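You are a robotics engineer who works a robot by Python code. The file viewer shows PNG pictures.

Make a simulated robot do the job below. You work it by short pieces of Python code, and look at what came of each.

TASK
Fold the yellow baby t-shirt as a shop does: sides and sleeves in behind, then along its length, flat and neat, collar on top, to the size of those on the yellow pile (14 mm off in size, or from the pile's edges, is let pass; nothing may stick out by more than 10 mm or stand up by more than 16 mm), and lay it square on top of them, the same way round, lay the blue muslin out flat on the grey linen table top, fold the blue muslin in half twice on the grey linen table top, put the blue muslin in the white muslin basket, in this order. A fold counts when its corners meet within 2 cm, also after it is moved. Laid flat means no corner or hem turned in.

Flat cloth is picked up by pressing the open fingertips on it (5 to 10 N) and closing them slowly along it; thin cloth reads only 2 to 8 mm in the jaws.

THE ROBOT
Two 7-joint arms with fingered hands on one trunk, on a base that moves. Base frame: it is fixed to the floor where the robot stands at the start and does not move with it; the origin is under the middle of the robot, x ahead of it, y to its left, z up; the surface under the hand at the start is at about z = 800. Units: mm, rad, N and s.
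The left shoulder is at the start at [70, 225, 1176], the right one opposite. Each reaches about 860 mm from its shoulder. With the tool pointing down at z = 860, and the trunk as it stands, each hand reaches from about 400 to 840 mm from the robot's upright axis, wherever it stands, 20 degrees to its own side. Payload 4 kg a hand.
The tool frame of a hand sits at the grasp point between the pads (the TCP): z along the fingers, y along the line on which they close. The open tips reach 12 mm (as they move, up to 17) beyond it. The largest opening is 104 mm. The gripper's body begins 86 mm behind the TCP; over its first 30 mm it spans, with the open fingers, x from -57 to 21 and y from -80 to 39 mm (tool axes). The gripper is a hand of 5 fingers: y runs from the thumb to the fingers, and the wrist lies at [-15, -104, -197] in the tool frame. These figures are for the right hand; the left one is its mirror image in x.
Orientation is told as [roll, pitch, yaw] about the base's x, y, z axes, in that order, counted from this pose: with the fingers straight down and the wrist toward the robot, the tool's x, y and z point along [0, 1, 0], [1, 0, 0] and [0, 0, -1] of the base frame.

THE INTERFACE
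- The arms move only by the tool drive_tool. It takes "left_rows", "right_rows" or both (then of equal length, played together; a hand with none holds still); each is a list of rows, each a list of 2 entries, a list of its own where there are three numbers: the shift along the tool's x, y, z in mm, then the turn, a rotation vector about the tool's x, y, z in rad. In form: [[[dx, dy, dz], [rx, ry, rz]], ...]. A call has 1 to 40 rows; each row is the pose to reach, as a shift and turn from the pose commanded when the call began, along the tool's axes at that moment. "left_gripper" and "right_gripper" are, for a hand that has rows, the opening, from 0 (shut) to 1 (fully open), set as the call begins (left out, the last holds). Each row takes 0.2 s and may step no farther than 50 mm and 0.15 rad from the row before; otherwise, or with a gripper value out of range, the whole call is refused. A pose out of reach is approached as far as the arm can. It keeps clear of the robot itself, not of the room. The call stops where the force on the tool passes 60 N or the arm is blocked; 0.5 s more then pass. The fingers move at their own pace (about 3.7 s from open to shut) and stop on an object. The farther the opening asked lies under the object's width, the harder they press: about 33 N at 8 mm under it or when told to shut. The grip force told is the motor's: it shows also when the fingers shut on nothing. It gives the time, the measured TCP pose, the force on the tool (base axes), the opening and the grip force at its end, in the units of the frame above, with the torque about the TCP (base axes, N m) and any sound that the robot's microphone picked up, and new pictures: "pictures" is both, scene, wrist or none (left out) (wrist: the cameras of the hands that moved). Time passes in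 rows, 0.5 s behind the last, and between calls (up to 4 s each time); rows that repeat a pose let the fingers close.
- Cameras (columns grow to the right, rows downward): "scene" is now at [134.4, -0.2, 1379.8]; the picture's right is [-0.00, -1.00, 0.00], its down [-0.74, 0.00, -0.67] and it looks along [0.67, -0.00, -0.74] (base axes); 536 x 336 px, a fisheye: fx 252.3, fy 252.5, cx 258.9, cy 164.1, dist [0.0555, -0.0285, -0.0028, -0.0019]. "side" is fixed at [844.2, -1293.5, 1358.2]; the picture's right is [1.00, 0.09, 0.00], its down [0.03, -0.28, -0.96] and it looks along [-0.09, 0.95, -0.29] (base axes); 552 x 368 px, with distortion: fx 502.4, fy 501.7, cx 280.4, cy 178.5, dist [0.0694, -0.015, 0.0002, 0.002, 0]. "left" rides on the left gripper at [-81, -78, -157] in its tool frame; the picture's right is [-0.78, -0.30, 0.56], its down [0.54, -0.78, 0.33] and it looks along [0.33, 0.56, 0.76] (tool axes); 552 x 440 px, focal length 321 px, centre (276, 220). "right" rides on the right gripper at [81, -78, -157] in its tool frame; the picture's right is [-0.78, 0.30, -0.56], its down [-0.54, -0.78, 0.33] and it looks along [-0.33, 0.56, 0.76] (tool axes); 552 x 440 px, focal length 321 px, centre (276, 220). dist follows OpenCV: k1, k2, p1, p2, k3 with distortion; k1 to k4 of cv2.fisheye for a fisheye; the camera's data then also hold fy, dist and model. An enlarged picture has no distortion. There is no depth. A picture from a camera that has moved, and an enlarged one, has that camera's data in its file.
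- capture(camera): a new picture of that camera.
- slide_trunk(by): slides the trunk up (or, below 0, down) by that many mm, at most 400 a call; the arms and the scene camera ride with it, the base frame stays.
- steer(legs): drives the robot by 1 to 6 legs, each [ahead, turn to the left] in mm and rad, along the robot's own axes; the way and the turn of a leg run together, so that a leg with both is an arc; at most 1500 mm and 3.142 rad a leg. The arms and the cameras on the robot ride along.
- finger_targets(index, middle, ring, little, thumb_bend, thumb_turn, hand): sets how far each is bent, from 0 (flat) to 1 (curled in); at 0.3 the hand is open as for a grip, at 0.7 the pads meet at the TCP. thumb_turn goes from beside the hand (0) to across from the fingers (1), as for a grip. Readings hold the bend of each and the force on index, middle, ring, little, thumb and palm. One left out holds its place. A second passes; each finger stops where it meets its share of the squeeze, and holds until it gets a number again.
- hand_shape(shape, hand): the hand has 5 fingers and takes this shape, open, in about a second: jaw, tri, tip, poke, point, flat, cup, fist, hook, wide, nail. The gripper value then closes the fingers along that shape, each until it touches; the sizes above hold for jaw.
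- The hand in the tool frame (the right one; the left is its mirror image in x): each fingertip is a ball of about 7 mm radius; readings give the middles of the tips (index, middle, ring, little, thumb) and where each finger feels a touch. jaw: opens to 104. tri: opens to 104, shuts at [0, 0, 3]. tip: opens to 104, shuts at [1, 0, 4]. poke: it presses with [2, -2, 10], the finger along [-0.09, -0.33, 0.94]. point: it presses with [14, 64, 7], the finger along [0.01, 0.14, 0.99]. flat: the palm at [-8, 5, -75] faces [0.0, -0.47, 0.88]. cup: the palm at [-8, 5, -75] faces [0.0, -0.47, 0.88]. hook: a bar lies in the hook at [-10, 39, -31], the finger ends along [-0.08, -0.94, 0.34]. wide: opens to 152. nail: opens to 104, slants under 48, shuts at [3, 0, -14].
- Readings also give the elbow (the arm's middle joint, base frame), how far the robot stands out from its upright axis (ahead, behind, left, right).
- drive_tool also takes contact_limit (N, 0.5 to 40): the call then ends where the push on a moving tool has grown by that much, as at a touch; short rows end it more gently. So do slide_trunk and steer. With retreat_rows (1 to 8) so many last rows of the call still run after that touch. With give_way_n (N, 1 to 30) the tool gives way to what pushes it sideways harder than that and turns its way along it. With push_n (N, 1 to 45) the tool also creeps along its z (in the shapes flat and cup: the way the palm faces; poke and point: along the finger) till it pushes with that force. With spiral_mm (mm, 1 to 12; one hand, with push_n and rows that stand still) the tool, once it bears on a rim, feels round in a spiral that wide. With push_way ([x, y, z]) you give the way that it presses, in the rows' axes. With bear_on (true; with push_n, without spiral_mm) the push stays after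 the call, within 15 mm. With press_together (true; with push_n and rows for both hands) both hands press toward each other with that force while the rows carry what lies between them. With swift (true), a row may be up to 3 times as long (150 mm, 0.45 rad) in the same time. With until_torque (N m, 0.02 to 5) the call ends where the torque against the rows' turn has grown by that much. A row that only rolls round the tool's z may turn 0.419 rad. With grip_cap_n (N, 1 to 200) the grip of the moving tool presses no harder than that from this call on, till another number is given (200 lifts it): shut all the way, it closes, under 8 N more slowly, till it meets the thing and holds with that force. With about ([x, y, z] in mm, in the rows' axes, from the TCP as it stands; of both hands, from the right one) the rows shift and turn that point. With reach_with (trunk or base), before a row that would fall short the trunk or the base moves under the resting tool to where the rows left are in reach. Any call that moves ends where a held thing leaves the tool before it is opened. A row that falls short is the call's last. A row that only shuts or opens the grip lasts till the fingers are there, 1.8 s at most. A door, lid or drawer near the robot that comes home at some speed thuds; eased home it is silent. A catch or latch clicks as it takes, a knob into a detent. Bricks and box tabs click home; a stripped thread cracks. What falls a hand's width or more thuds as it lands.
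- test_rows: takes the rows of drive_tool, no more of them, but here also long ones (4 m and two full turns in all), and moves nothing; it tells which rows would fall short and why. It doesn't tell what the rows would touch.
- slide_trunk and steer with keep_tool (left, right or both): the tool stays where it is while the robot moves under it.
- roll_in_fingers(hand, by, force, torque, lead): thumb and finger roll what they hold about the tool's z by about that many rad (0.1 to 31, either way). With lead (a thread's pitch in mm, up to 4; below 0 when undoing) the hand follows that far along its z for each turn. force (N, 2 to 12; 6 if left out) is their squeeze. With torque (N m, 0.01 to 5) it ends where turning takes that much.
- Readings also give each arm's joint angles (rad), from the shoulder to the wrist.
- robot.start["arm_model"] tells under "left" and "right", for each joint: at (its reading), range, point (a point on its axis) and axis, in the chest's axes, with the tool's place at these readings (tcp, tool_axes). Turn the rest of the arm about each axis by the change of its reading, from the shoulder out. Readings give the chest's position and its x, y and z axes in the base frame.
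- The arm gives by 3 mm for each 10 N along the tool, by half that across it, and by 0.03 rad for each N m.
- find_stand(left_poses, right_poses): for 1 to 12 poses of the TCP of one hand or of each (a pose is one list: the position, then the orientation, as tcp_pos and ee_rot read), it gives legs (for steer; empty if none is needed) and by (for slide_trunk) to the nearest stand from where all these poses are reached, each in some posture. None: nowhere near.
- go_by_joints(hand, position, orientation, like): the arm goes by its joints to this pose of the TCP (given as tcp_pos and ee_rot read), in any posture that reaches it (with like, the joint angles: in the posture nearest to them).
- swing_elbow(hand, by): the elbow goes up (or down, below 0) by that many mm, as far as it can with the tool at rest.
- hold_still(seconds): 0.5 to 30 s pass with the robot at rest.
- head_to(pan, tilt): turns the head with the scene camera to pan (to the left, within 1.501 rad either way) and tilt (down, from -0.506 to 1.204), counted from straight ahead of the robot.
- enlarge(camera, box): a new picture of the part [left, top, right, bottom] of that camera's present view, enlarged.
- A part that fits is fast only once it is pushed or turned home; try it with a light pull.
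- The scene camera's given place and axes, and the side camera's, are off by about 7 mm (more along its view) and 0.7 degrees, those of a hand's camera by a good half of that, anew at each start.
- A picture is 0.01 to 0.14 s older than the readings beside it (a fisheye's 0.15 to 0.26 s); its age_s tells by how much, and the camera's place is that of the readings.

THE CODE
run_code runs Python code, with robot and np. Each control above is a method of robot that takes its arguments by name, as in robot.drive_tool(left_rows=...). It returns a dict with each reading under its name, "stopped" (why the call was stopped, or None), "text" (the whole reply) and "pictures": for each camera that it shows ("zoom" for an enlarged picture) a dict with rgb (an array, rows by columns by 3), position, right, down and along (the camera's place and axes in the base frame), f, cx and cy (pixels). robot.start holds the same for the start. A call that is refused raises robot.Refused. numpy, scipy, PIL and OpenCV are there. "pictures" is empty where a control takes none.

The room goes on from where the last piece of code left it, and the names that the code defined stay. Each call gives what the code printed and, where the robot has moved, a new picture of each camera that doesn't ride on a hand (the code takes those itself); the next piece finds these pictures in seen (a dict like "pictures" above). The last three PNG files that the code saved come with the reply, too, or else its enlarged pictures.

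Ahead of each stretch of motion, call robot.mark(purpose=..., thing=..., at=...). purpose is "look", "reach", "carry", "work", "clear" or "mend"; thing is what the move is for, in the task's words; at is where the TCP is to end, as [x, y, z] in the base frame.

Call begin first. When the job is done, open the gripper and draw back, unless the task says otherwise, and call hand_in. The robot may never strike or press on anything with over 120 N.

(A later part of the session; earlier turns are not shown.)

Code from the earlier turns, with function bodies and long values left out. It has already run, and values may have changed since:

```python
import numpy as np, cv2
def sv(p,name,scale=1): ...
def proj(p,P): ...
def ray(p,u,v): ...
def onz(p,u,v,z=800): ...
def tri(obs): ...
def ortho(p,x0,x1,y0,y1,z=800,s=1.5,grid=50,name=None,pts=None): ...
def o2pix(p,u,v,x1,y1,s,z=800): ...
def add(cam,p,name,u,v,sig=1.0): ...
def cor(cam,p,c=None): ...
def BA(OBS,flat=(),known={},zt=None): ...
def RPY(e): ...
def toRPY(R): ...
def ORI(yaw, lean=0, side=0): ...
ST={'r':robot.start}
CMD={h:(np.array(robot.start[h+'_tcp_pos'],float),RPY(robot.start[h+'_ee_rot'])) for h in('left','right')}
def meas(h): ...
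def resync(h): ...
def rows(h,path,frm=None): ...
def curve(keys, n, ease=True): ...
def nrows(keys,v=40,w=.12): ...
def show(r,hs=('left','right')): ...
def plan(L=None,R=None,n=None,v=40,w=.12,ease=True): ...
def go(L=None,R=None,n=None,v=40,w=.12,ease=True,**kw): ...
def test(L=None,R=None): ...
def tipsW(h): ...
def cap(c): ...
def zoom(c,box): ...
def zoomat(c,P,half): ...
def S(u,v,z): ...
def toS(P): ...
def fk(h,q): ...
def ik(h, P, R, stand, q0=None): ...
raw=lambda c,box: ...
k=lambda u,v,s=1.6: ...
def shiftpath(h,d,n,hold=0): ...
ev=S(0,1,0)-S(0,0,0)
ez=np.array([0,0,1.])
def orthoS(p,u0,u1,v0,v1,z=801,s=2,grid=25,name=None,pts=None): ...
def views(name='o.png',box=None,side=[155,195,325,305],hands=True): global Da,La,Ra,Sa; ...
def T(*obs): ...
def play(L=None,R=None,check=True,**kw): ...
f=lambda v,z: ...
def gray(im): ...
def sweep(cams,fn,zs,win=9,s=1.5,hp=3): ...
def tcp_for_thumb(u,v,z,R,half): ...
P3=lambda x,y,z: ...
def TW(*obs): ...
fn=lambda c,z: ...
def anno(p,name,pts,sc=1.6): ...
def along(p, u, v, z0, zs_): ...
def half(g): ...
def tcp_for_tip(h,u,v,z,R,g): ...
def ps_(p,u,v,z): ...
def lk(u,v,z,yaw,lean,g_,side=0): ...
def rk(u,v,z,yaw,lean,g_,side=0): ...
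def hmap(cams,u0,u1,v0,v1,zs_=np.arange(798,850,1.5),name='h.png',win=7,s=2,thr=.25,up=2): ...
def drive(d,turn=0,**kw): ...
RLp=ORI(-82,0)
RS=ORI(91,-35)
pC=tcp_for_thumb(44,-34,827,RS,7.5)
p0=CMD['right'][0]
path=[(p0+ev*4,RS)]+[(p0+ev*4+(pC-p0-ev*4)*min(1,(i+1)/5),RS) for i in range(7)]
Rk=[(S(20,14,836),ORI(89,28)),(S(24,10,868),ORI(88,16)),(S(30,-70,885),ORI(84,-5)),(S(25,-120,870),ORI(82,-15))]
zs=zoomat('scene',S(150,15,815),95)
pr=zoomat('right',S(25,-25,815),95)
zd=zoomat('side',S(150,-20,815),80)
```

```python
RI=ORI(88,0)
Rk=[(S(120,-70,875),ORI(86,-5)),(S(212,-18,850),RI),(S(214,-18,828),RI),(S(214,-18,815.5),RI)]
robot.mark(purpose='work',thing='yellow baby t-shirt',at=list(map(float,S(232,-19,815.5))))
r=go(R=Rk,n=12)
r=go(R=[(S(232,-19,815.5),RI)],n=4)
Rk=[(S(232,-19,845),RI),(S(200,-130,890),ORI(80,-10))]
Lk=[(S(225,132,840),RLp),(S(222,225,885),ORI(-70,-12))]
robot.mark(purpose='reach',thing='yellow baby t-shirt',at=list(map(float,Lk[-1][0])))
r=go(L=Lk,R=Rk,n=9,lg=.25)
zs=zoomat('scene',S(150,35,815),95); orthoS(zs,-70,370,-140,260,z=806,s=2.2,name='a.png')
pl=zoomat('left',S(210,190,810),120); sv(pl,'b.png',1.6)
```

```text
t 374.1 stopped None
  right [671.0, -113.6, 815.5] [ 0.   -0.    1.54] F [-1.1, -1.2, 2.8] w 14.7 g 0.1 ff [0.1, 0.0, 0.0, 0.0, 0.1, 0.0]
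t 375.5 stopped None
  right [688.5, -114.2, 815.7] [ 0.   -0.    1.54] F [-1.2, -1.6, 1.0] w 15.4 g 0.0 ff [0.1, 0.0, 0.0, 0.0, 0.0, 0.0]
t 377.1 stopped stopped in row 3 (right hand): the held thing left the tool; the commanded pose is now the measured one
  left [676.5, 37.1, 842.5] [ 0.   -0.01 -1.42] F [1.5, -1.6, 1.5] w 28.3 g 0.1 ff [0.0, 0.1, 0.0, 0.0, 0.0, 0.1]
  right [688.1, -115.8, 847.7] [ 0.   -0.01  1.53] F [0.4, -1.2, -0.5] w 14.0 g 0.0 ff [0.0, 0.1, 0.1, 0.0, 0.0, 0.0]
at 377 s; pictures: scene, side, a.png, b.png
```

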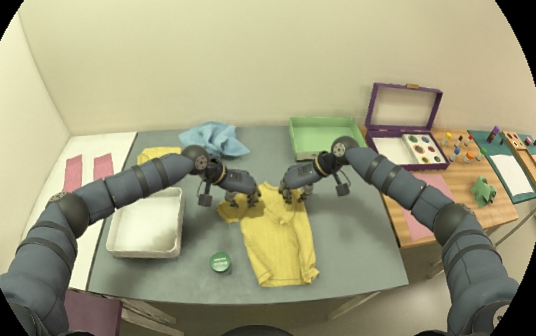

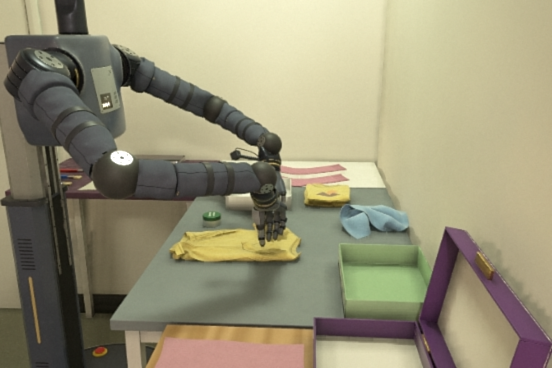

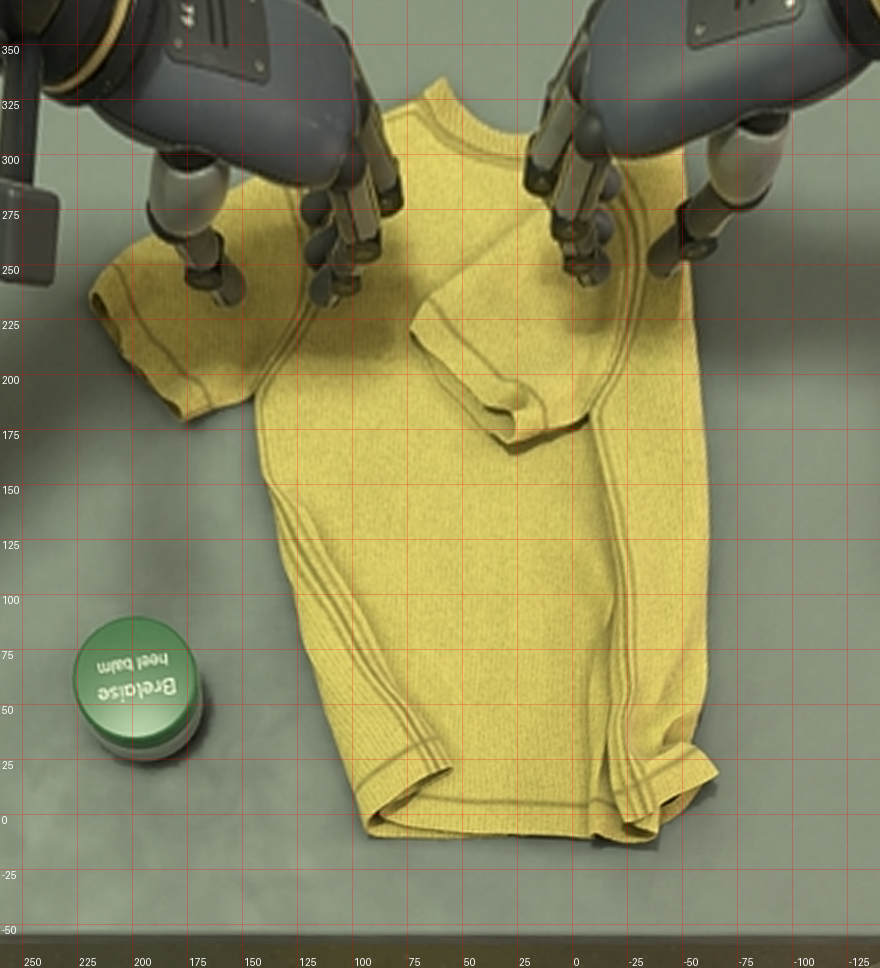

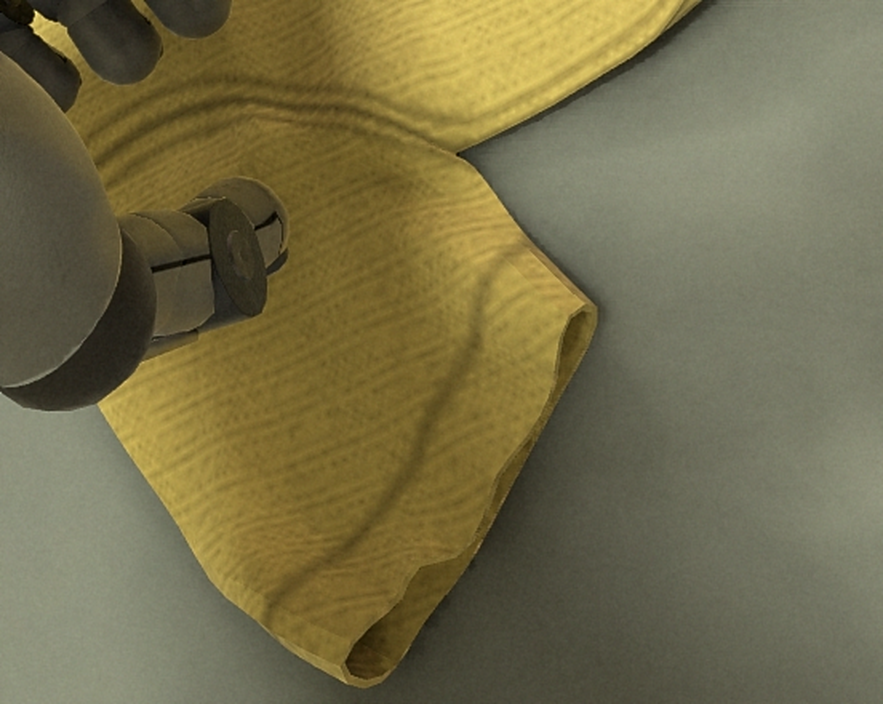

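```python
Rk=[(S(200,-130,890),ORI(80,-10))]
Lk=[(S(224,200,868),ORI(-72,-12)),(S(218,255,858),ORI(-64,-28))]
r=go(L=Lk,R=Rk,n=8)
zs=zoomat('scene',S(150,35,815),95); orthoS(zs,-70,370,-140,260,z=806,s=2.2,name='a.png')
zs2=zoomat('scene',S(215,195,810),24); orthoS(zs2,165,275,150,240,z=806,s=7,name='c.png')
pl=zoomat('left',S(215,200,808),85); sv(pl,'b.png',1.5)
```

```text
t 379.2 stopped None
  left [666.1, 159.1, 858.3] [ 0.   -0.49 -1.12] F [0.0, -0.5, 1.3] w 28.3 g 0.0 ff [0.1, 0.0, 0.1, 0.1, 0.0, 0.0]
  right [660.5, -226.8, 889.6] [ 0.   -0.17  1.4 ] F [0.9, -1.0, 0.3] w 14.3 g 0.1 ff [0.0, 0.0, 0.0, 0.0, 0.1, 0.0]
at 379 s; pictures: scene, side, a.png, c.png, b.png
```

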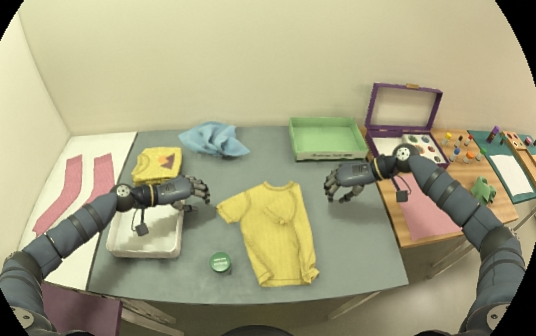

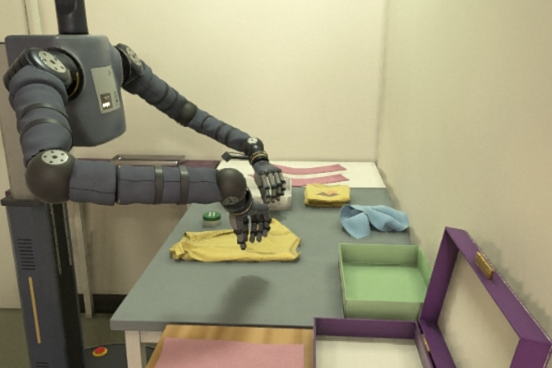

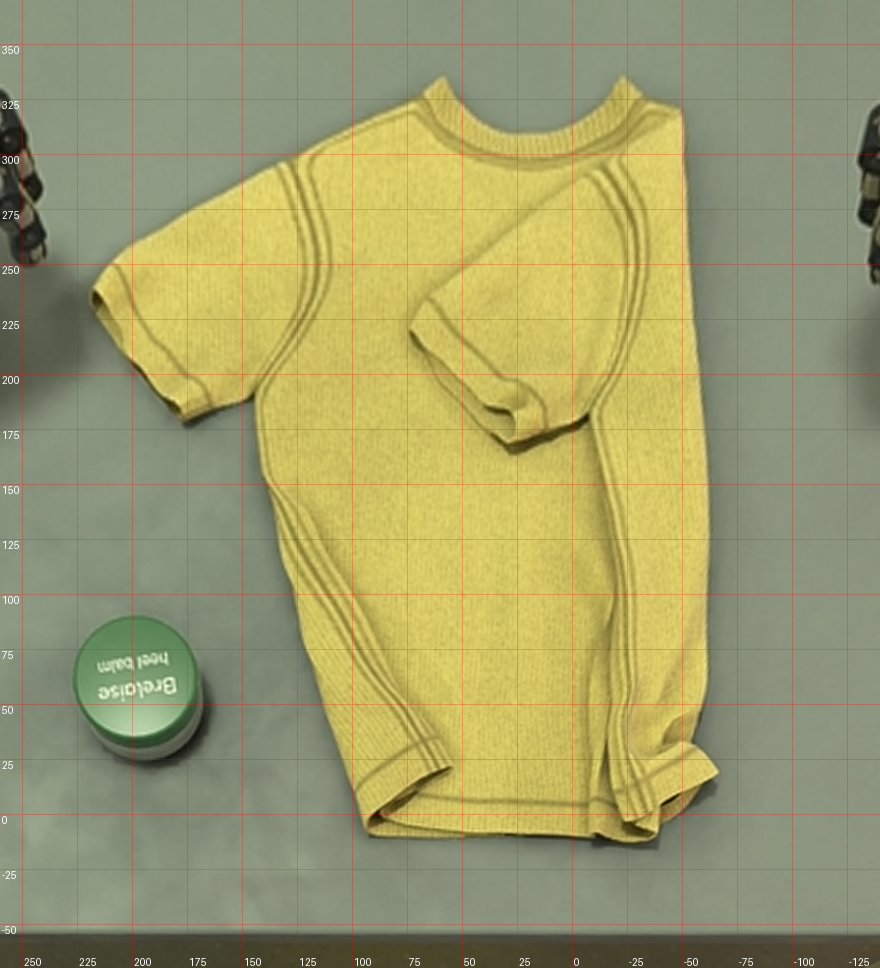

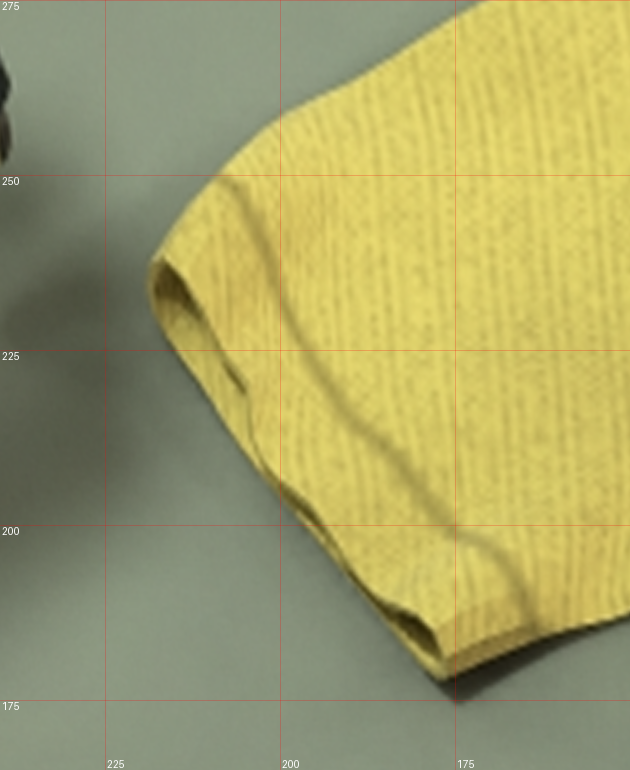

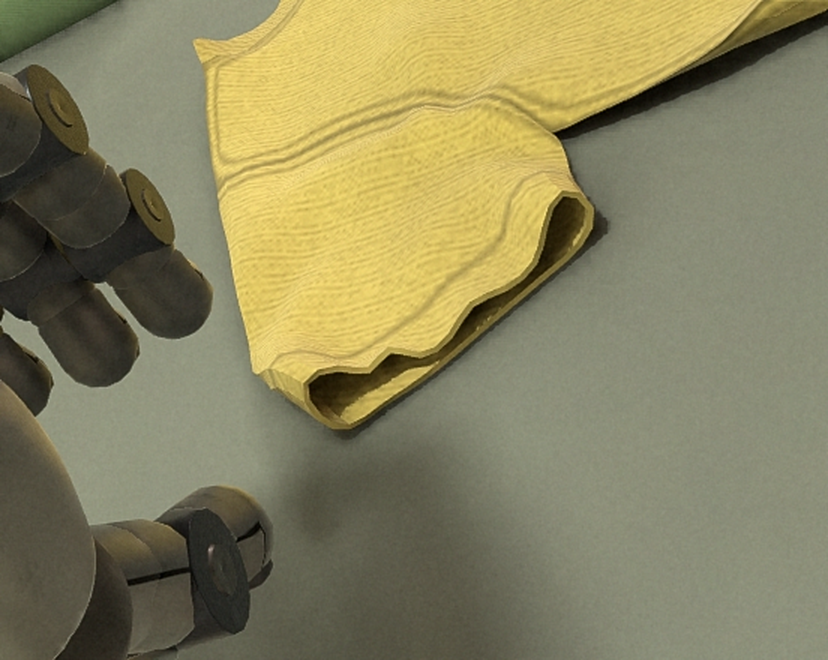

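```python
RS=ORI(-53,0); g0=.29
pA=S(228,182,822)
robot.mark(purpose='reach',thing='yellow baby t-shirt',at=list(map(float,pA-ez*9)))
r=go(L=[(S(226,200,850),ORI(-56,-8)),(pA+ez*8,RS),(pA-ez*8,RS)],n=8,lg=g0)
r=play(L=shiftpath('left',[0,0,0],3),push_n=8)
pl=zoomat('left',CMD['left'][0],130); sv(pl,'a.png',1.4)
r=play(L=shiftpath('left',RS[:,1]*15,6,2),lg=0,push_n=8,grip_cap_n=12)
print(toS(CMD['left'][0]))
robot.mark(purpose='work',thing='yellow baby t-shirt',at=list(map(float,S(233,27,826))))
r=go(L=[(S(237,164,832),RS),(S(236,140,862),ORI(-62,4))],n=5)
pl=zoomat('left',CMD['left'][0]-ez*20,190); sv(pl,'b.png',1.4)
```

```text
t 381.1 stopped None
  left [678.6, 85.9, 814.4] [ 0.   -0.   -0.93] F [0.0, -0.2, 2.6] w 32.2 g 0.1 ff [0.0, 0.1, 0.0, 0.1, 0.0, 0.1]
t 382.2 stopped None
  left [679.1, 84.9, 812.4] [ 0.   -0.01 -0.93] F [0.5, -0.5, 5.4] w 25.2 g 3.4 ff [0.1, 0.1, 0.1, 0.1, 0.1, 0.0]
t 384.5 stopped None
  left [688.0, 73.4, 812.2] [ 0.   -0.01 -0.92] F [-0.9, 1.2, 8.3] w 9.4 g 11.8 ff [0.1, 0.0, 0.1, 0.0, 0.0, 0.0]
[237.36334063 168.63392573]
t 386.0 stopped None
  left [687.6, 44.7, 861.0] [ 0.    0.07 -1.08] F [0.4, 0.8, 0.5] w 8.0 g 11.6 ff [0.1, 0.0, 0.1, 0.0, 0.0, 0.1]
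at 386 s; pictures: scene, side, a.png, b.png
```

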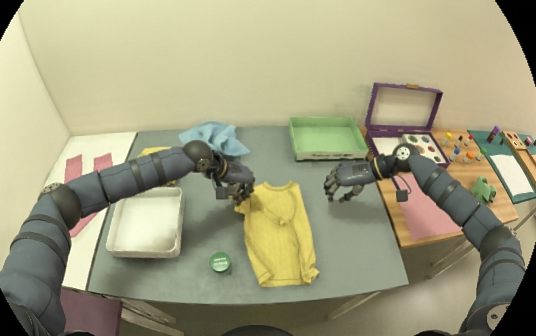

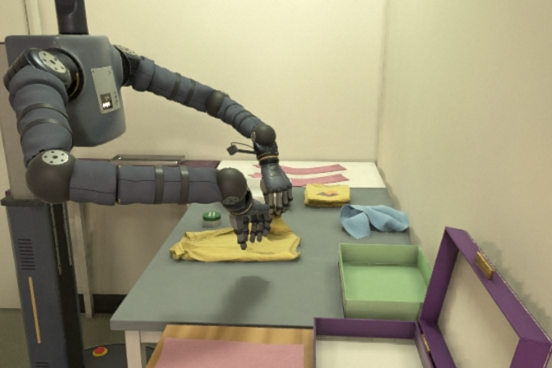

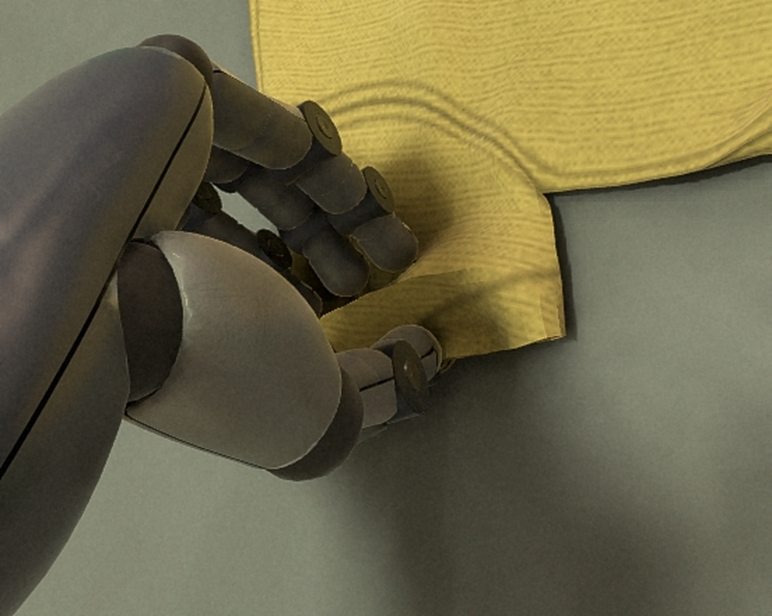

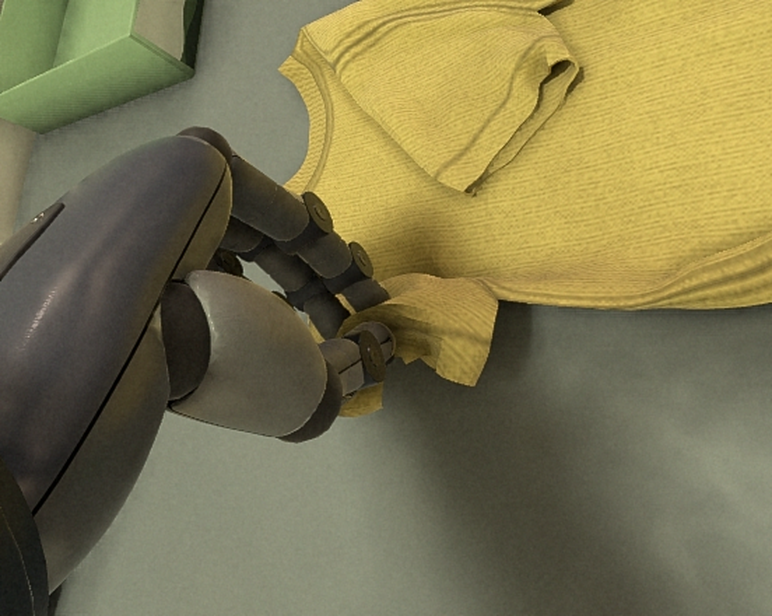

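```python
Lk=[(S(235,100,880),ORI(-76,12)),(S(234,58,866),ORI(-92,22)),(S(233,28,834),ORI(-102,30))]
pl_=plan(L=Lk,n=10); t=test(L=pl_['L'])
if 'every row' in t['text']:
    r=play(**pl_)
    zs=zoomat('scene',S(150,35,815),95); orthoS(zs,-70,370,-140,260,z=806,s=2.2,name='a.png')
    pl=cap('left'); sv(pl,'b.png',1.6)
    pr=cap('right'); sv(pr,'c.png',1.6)
```

```text
every row is in reach
left fingertips at the last pose, as now bent (base frame): [[682.0, -72.0, 824.0], [697.0, -75.0, 825.0], [713.0, -78.0, 829.0], [726.0, -88.0, 838.0], [688.0, -61.0, 834.0]]
t 388.7 stopped None
  left [687.7, -67.2, 831.6] [-0.    0.53 -1.78] F [2.3, -0.3, 1.8] w 6.3 g 12.5 ff [0.0, 0.0, 0.0, 0.1, 0.0, 0.1]
at 389 s; pictures: scene, side, a.png, b.png, c.png
```

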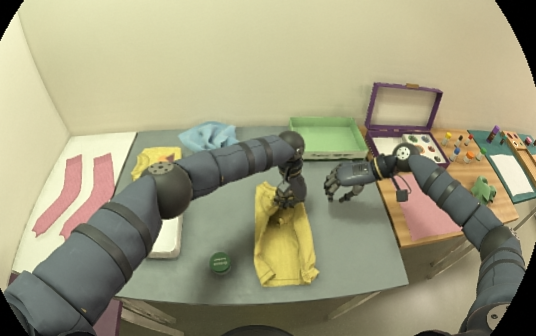

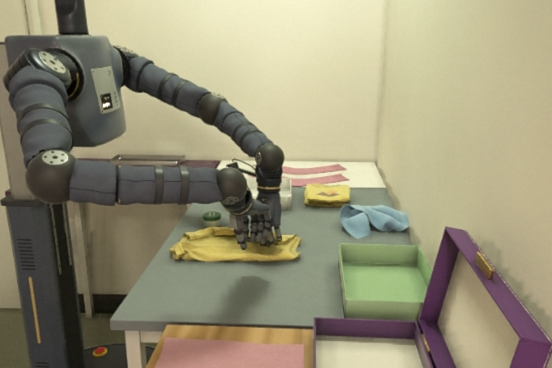

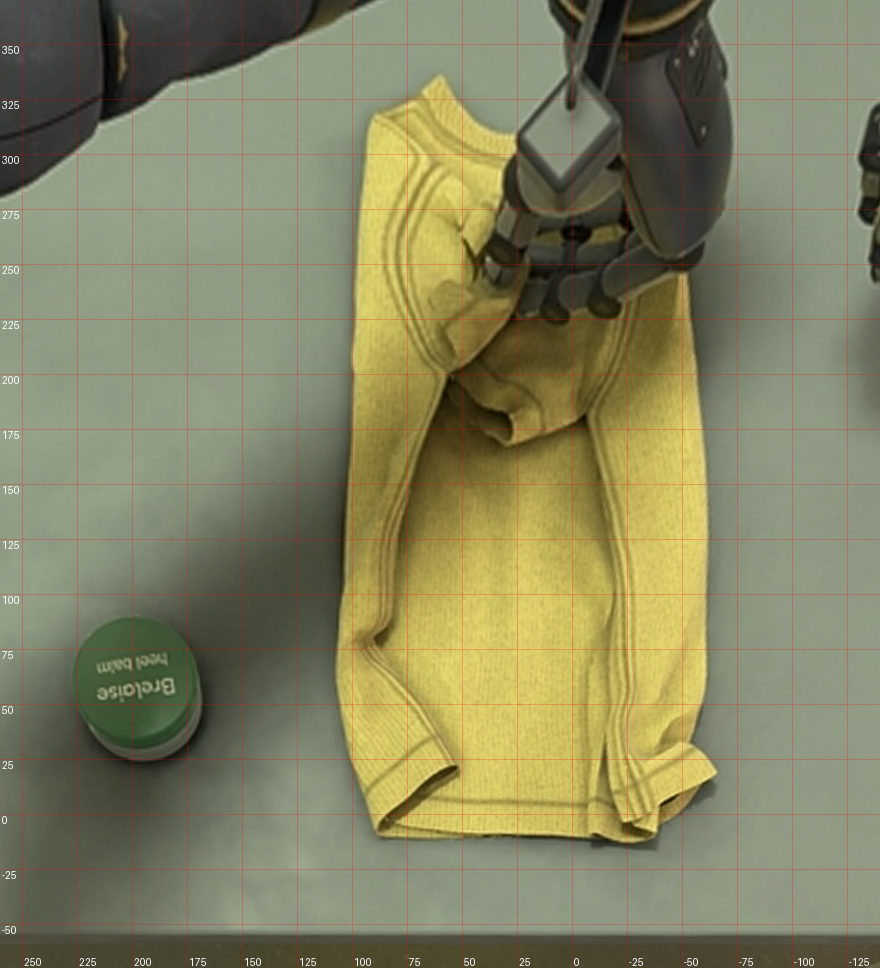

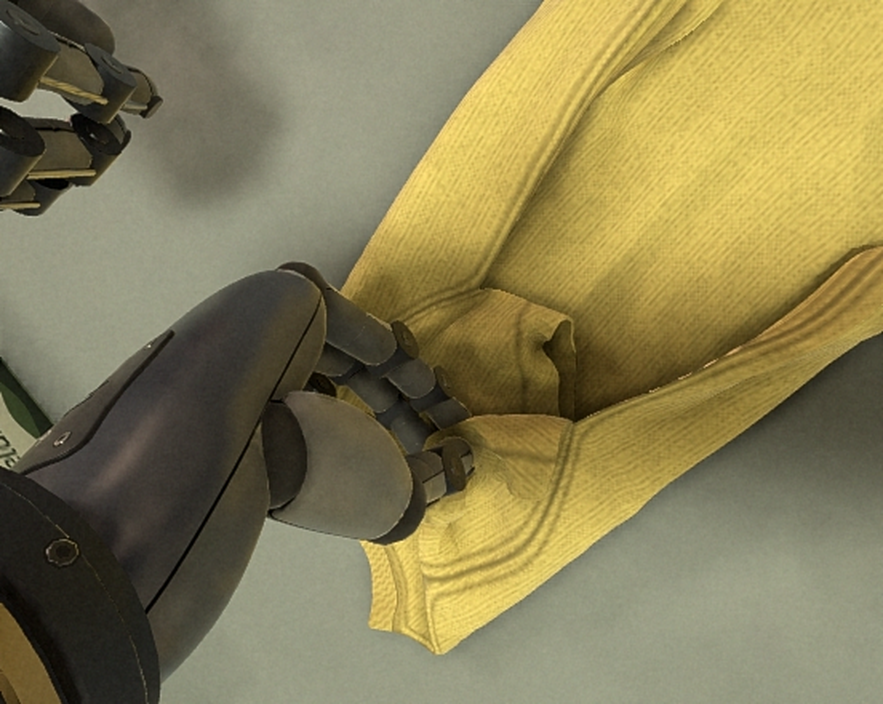

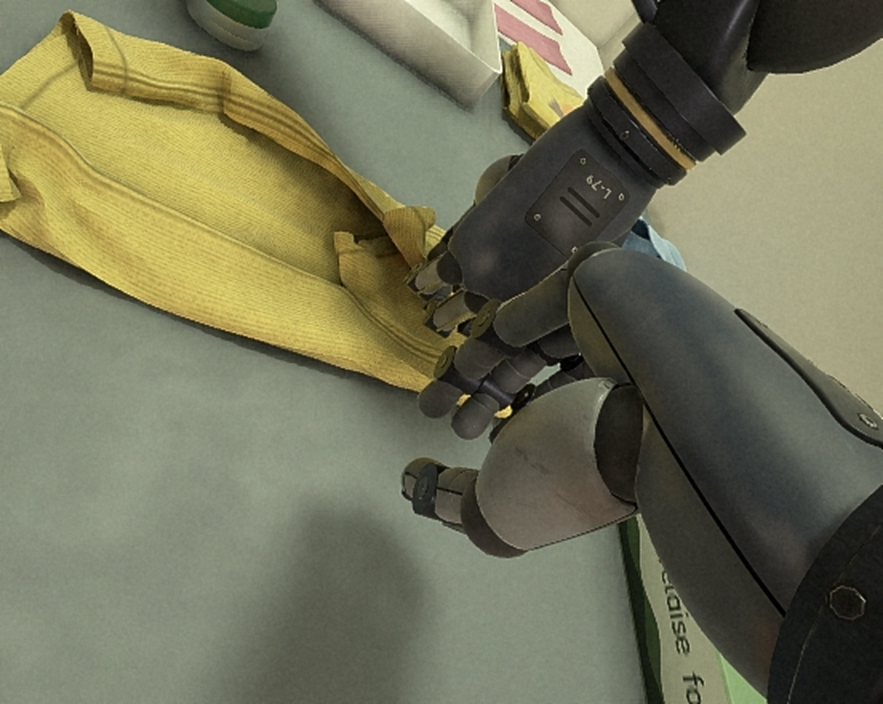

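```python
r=go(L=[(S(224,21,827),ORI(-104,32))],n=3)
r=play(L=shiftpath('left',-ev*8+ez*2,3,2),lg=.22)
Lk=[(S(222,6,845),ORI(-102,28)),(S(222,40,880),ORI(-94,12)),(S(205,150,885),ORI(-84,-5))]
robot.mark(purpose='clear',thing='yellow baby t-shirt',at=list(map(float,Lk[-1][0])))
r=go(L=Lk,lg=.27)
zs=zoomat('scene',S(150,25,815),85); orthoS(zs,-50,360,-110,160,z=808,s=2.4,name='a.png')
pl=cap('left'); sv(pl,'b.png',1.6)
zd=zoomat('side',S(150,20,815),80); sv(zd,'c.png',1.6)
```

```text
t 389.8 stopped None
  left [679.3, -74.4, 824.7] [-0.    0.56 -1.82] F [2.1, 0.2, 1.5] w 4.5 g 11.9 ff [0.0, 0.1, 0.0, 0.0, 0.0, 0.0]
t 391.0 stopped None
  left [680.0, -82.4, 826.9] [-0.    0.56 -1.81] F [1.8, 0.5, 0.2] w 22.8 g 0.1 ff [0.0, 0.0, 0.1, 0.0, 0.1, 0.0]
t 393.3 stopped None
  left [655.5, 53.7, 883.8] [-0.   -0.08 -1.47] F [1.3, -1.2, 1.5] w 27.6 g 0.1 ff [0.0, 0.0, 0.1, 0.0, 0.0, 0.1]
at 393 s; pictures: scene, side, a.png, b.png, c.png
```

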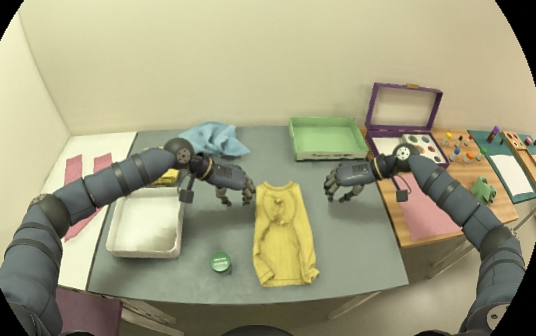

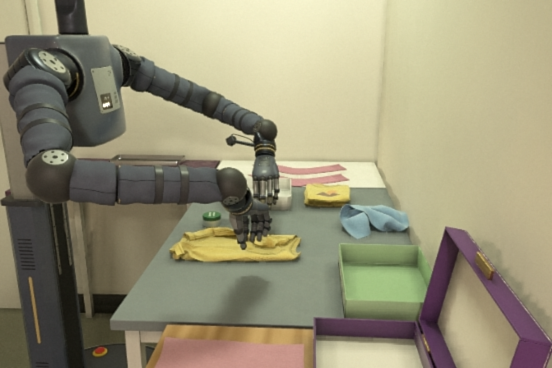

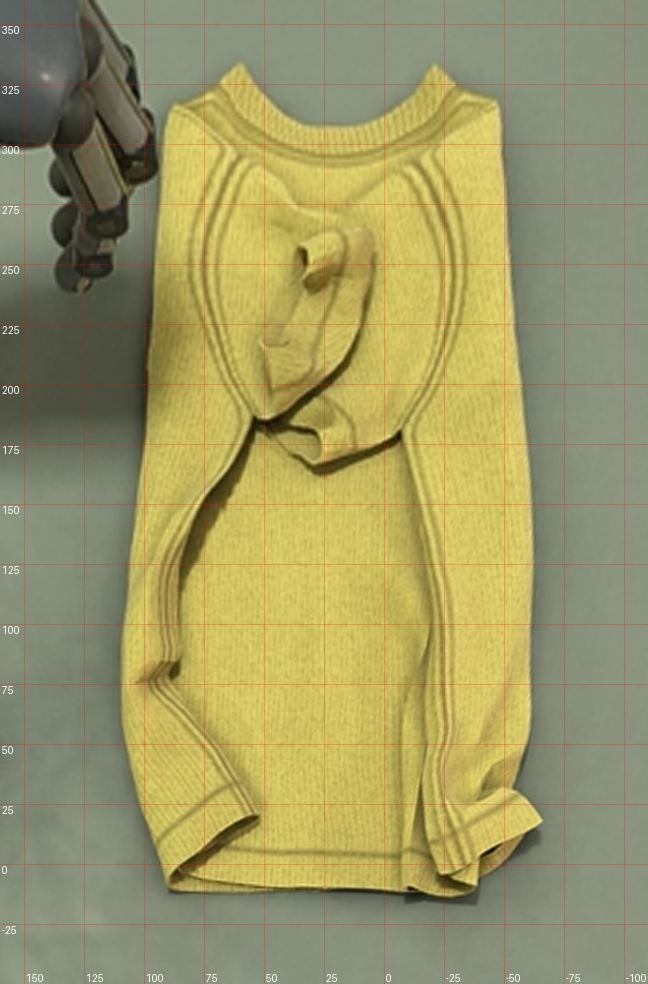

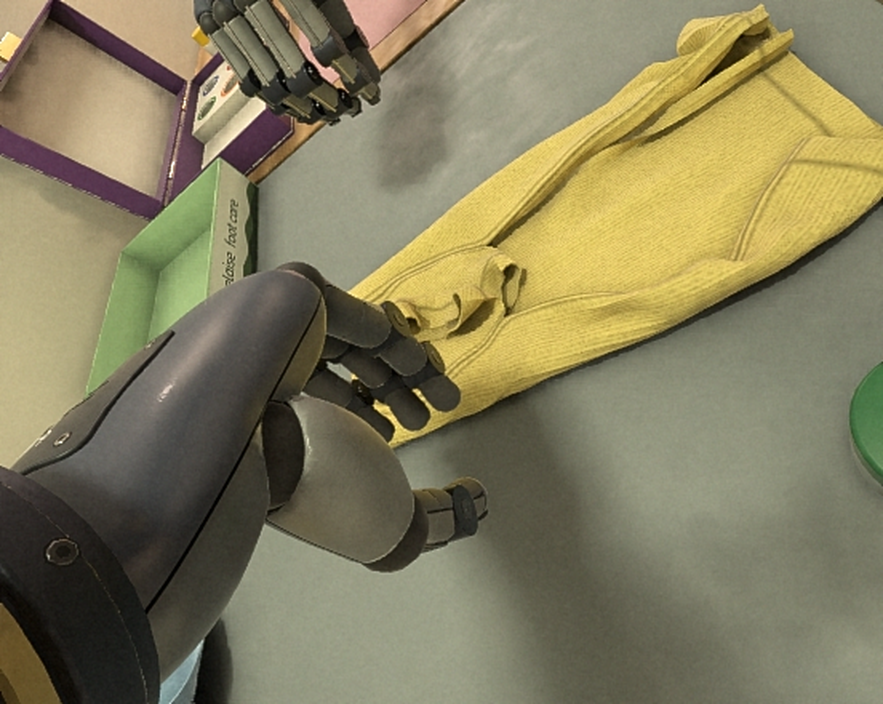

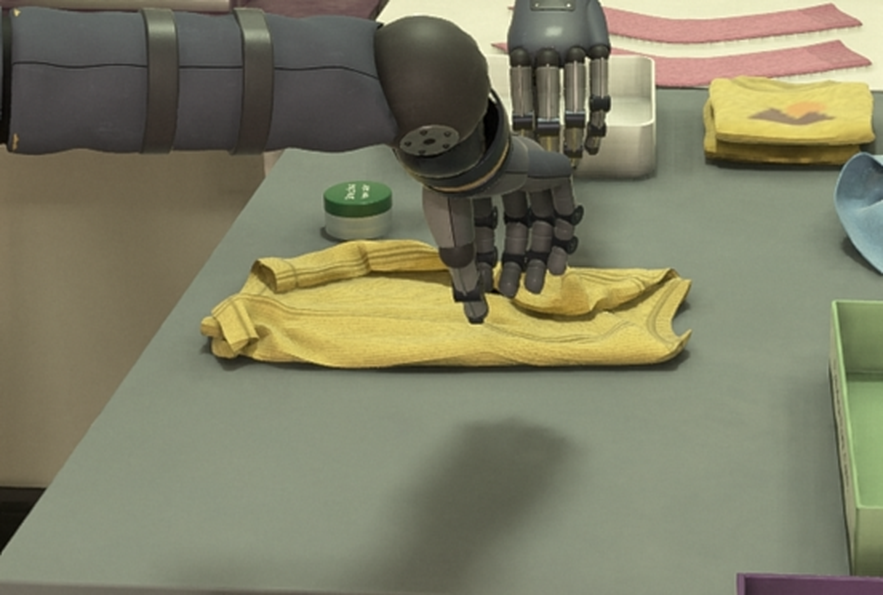

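```python
RI=ORI(86,0); RC=ORI(-54,14)
Rk=[(S(150,-30,880),RI),(S(132,6,845),RI),(S(132,6,825),RI),(S(132,6,812),RI)]
Lk=[(S(90,110,880),ORI(-64,6)),(S(30,73,850),RC),(S(30,73,832),RC),(S(30,73,818.5),RC)]
robot.mark(purpose='work',thing='yellow baby t-shirt',at=list(map(float,S(4,60,818))))
r=go(L=Lk,R=Rk,n=12,lg=0.03,rg=.2)
pl=zoomat('left',CMD['left'][0],170); sv(pl,'a.png',1.4)
r=go(L=[(S(6,61,818),ORI(-76,14))],n=6); show(r)
pl=cap('left'); sv(pl,'b.png',1.6)
zs=zoomat('scene',S(100,25,815),70); orthoS(zs,-50,260,-110,160,z=808,s=2.8,name='c.png')
```

```text
t 396.2 stopped None
  left [483.5, -29.0, 818.2] [ 0.    0.25 -0.95] F [2.0, 0.2, 1.8] w 1.8 g 0.0 ff [0.0, 0.1, 0.1, 0.0, 0.1, 0.1]
  right [588.6, -92.4, 813.4] [-0.   0.   1.5] F [0.2, -2.1, 3.5] w 19.9 g 0.0 ff [0.1, 0.0, 0.0, 0.0, 0.0, 0.0]
t 397.8 stopped None
  left [460.0, -41.1, 817.8] [-0.    0.26 -1.33] F [2.4, -0.5, 1.9] w 2.4 g 0.2 ff [0.1, 0.1, 0.0, 0.0, 0.0, 0.0]
t 397.8 stopped None
  left [460.0, -41.1, 817.8] [-0.    0.26 -1.33] F [2.4, -0.5, 1.9] w 2.4 g 0.2 ff [0.1, 0.1, 0.0, 0.0, 0.0, 0.0]
  right [588.7, -92.3, 813.4] [-0.   0.   1.5] F [-0.2, -2.2, 4.1] w 19.9 g 0.1 ff [0.0, 0.0, 0.1, 0.0, 0.1, 0.0]
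at 398 s; pictures: scene, side, a.png, b.png, c.png
```

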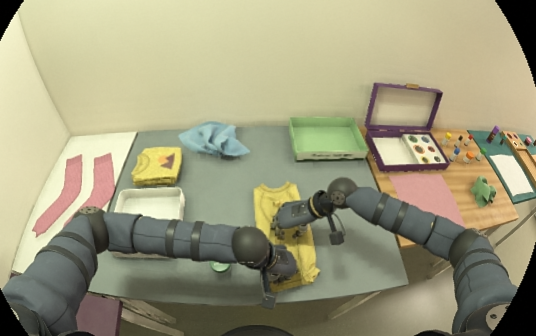

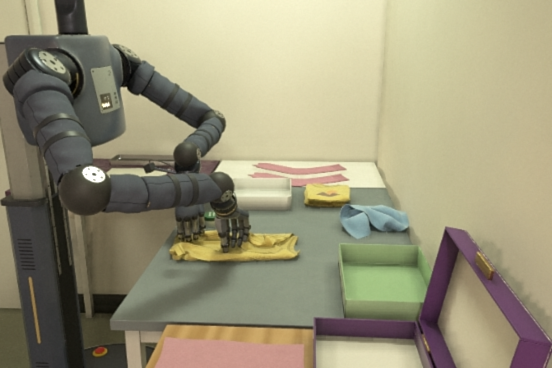

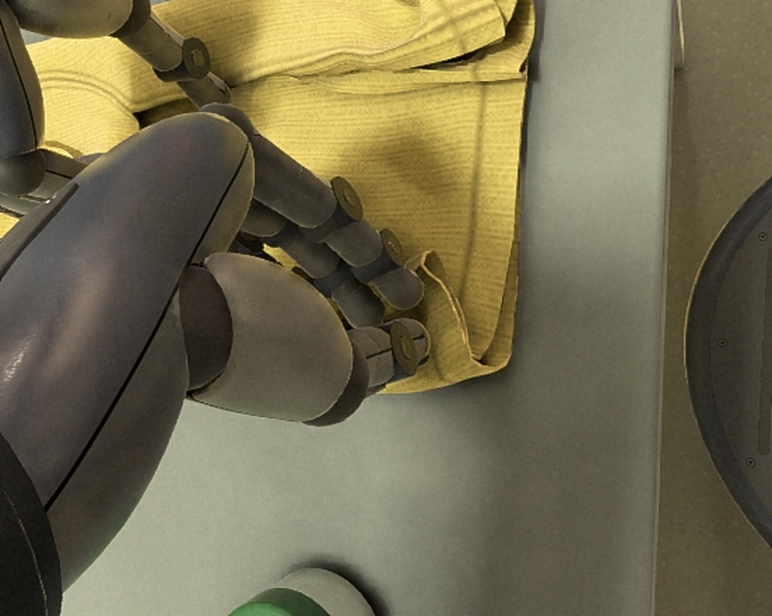

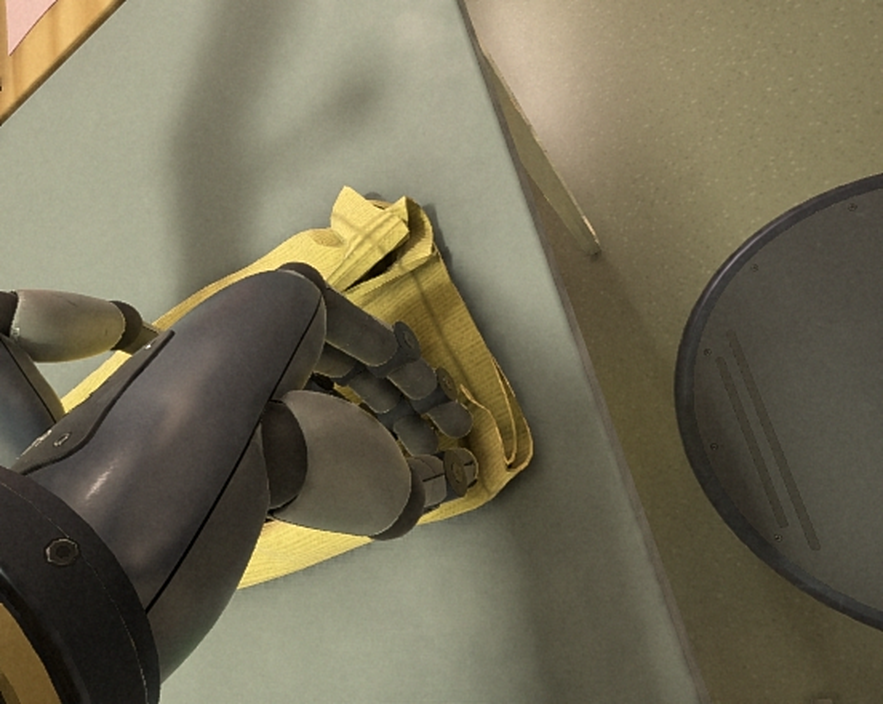

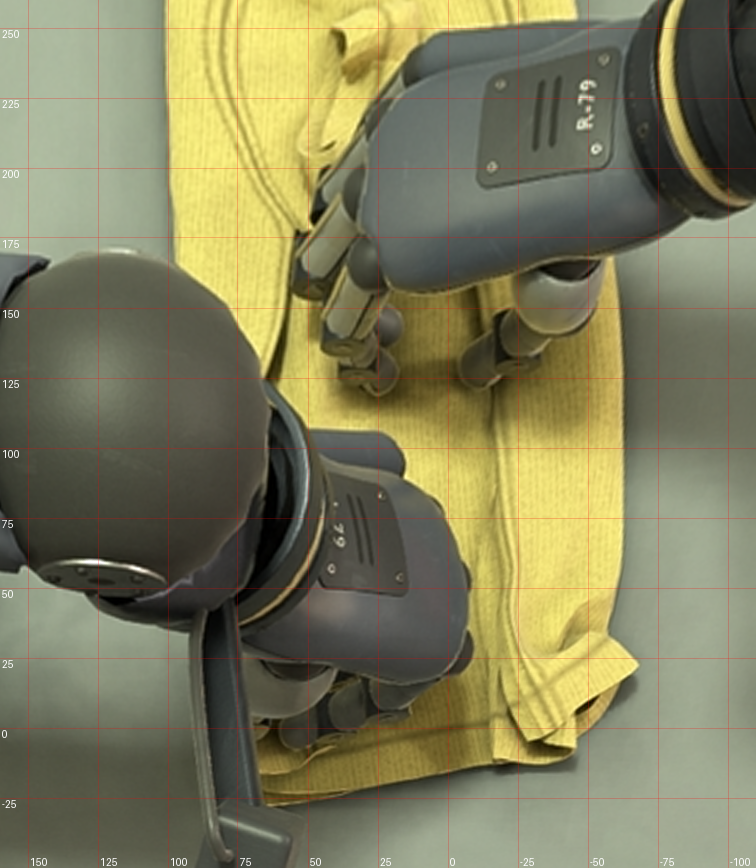

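```python
Lk=[(S(6,62,842),ORI(-76,10)),(S(40,130,880),ORI(-80,-5)),(S(70,175,885),ORI(-84,-12))]
Rk=[(S(132,6,840),RI),(S(110,-70,880),ORI(84,-8)),(S(90,-135,885),ORI(84,-12))]
robot.mark(purpose='clear',thing='yellow baby t-shirt',at=list(map(float,Lk[-1][0])))
r=go(L=Lk,R=Rk,n=9,lg=.15,rg=.28)
zs=zoomat('scene',S(150,25,815),85); orthoS(zs,-50,360,-110,160,z=808,s=2.4,name='a.png')
pl=zoomat('left',S(70,50,815),170); sv(pl,'b.png',1.6)
pr=zoomat('right',S(70,0,815),170); sv(pr,'c.png',1.6)
```

```text
t 400.2 stopped None
  left [520.6, 74.0, 885.1] [-0.   -0.2  -1.46] F [-1.9, -1.3, 1.4] w 15.0 g 0.1 ff [0.1, 0.0, 0.0, 0.0, 0.0, 0.1]
  right [551.4, -235.7, 885.2] [ 0.   -0.21  1.46] F [-0.3, 0.7, -0.2] w 29.0 g 0.0 ff [0.0, 0.0, 0.0, 0.0, 0.0, 0.0]
at 400 s; pictures: scene, side, a.png, b.png, c.png
```

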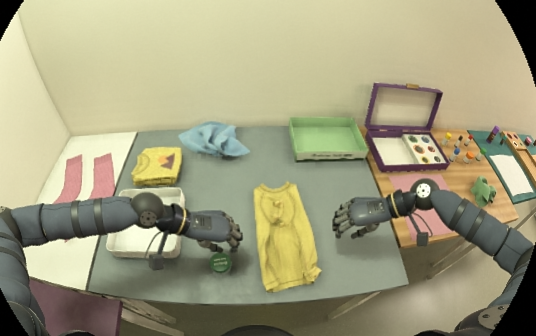

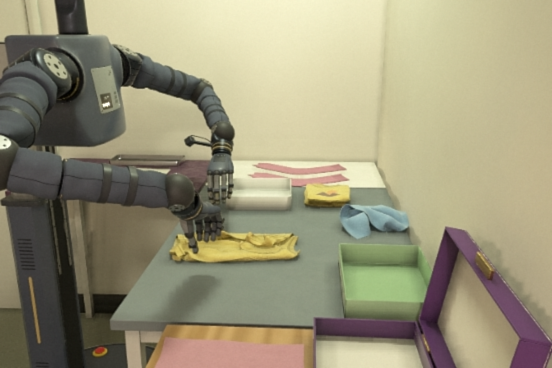

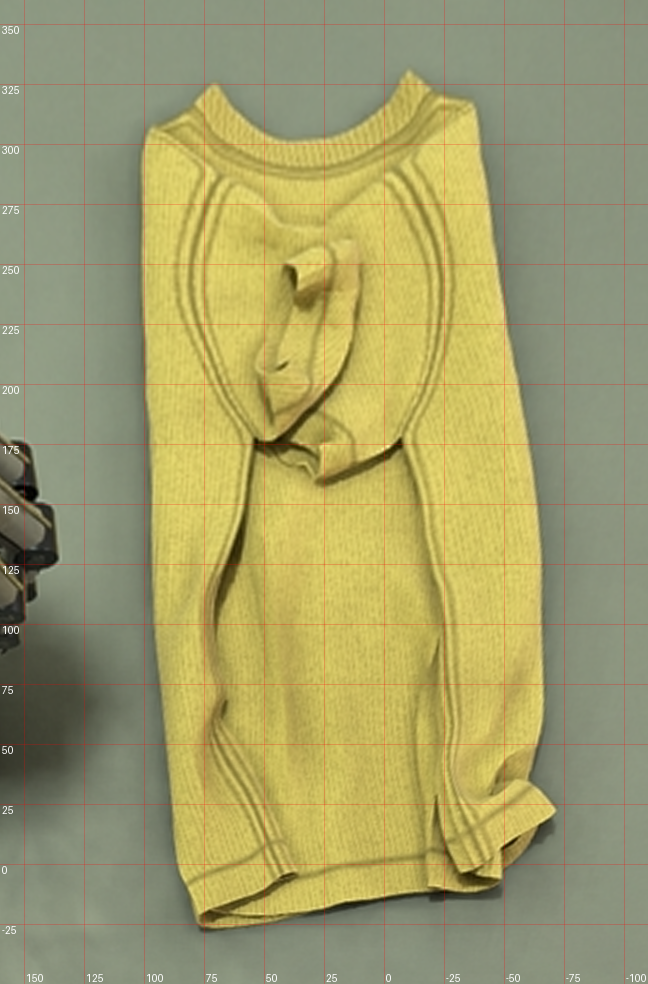

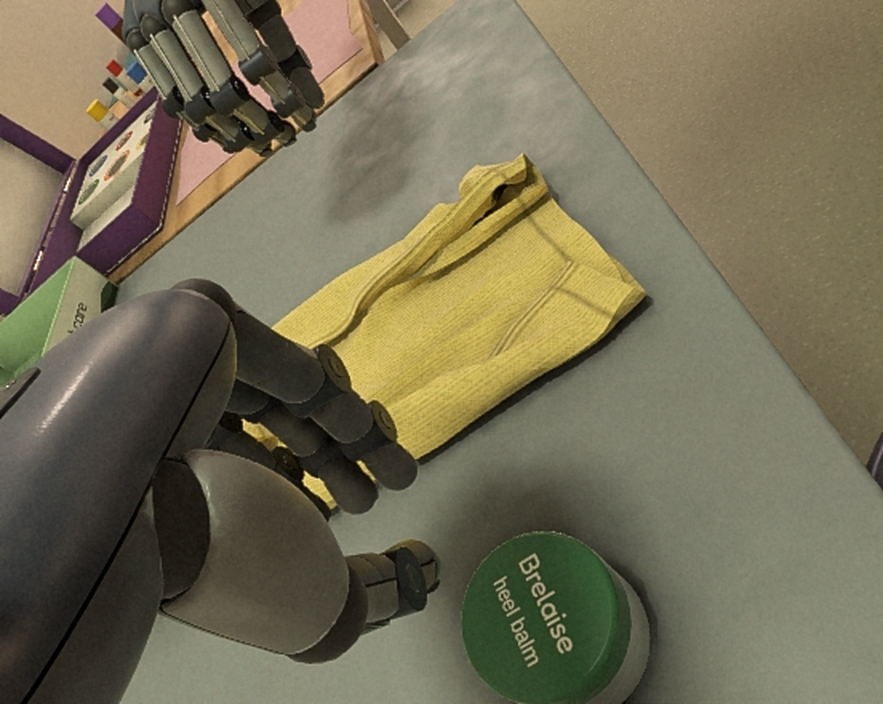

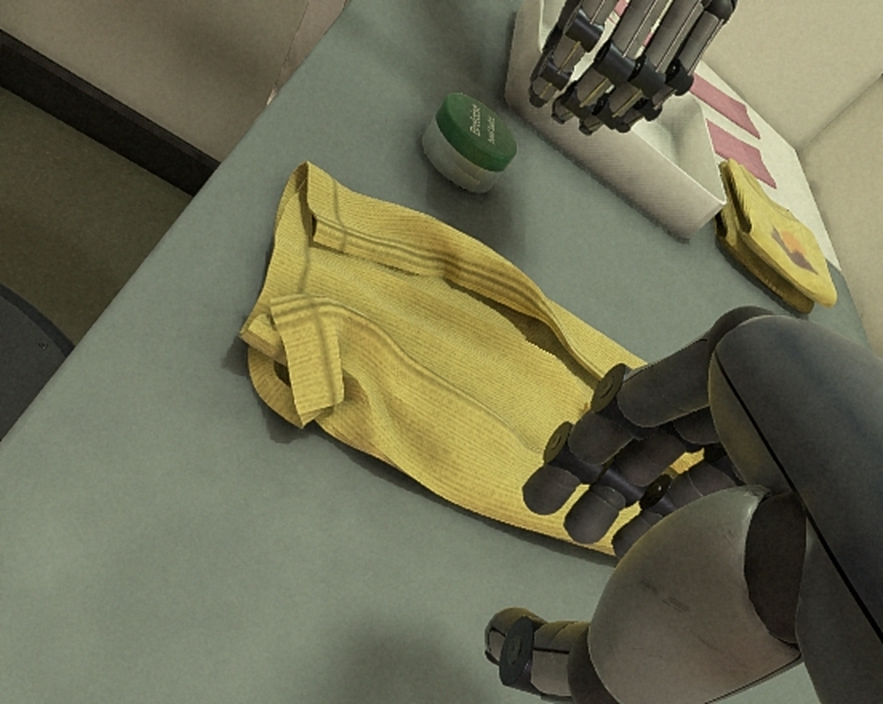

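```python
robot.mark(purpose='work',thing='yellow baby t-shirt',at=list(map(float,S(90,-135,885))))
r=robot.hand_shape(shape='flat',hand='right'); ST['r']=r
print(r['right_fingertips'], r['right_bend'])
n=np.array([0,-.47,.88]); n/=np.linalg.norm(n); f=np.array([0,n[2],-n[1]]); P0=np.array([-8,5,-75.])
for t_ in r['right_fingertips']: d=np.array(t_)-P0; print('side %.0f fwd %.0f out %.1f'%(d[0],d@f,d@n))
pl=zoomat('left',meas('right')[0]+ez*50,130); sv(pl,'b.png',1.5)
zd=zoomat('side',meas('right')[0]+ez*60,70); sv(zd,'c.png',1.5)
zs=zoomat('scene',meas('right')[0]+ez*60,70); sv(zs,'a.png',1.5)
```

```text
[[10.4, 94.3, -21.1], [-10.9, 99.7, -13.1], [-32.2, 90.8, -17.4], [-52.7, 69.5, -29.8], [44.0, 54.3, -46.8]] [0.03, 0.04, 0.07, 0.11, 0.33, 0.07]
side 18 fwd 104 out 5.5
side -3 fwd 113 out 10.0
side -24 fwd 103 out 10.4
side -45 fwd 78 out 9.5
side 52 fwd 57 out 1.6
at 401 s; pictures: scene, side, b.png, c.png, a.png
```

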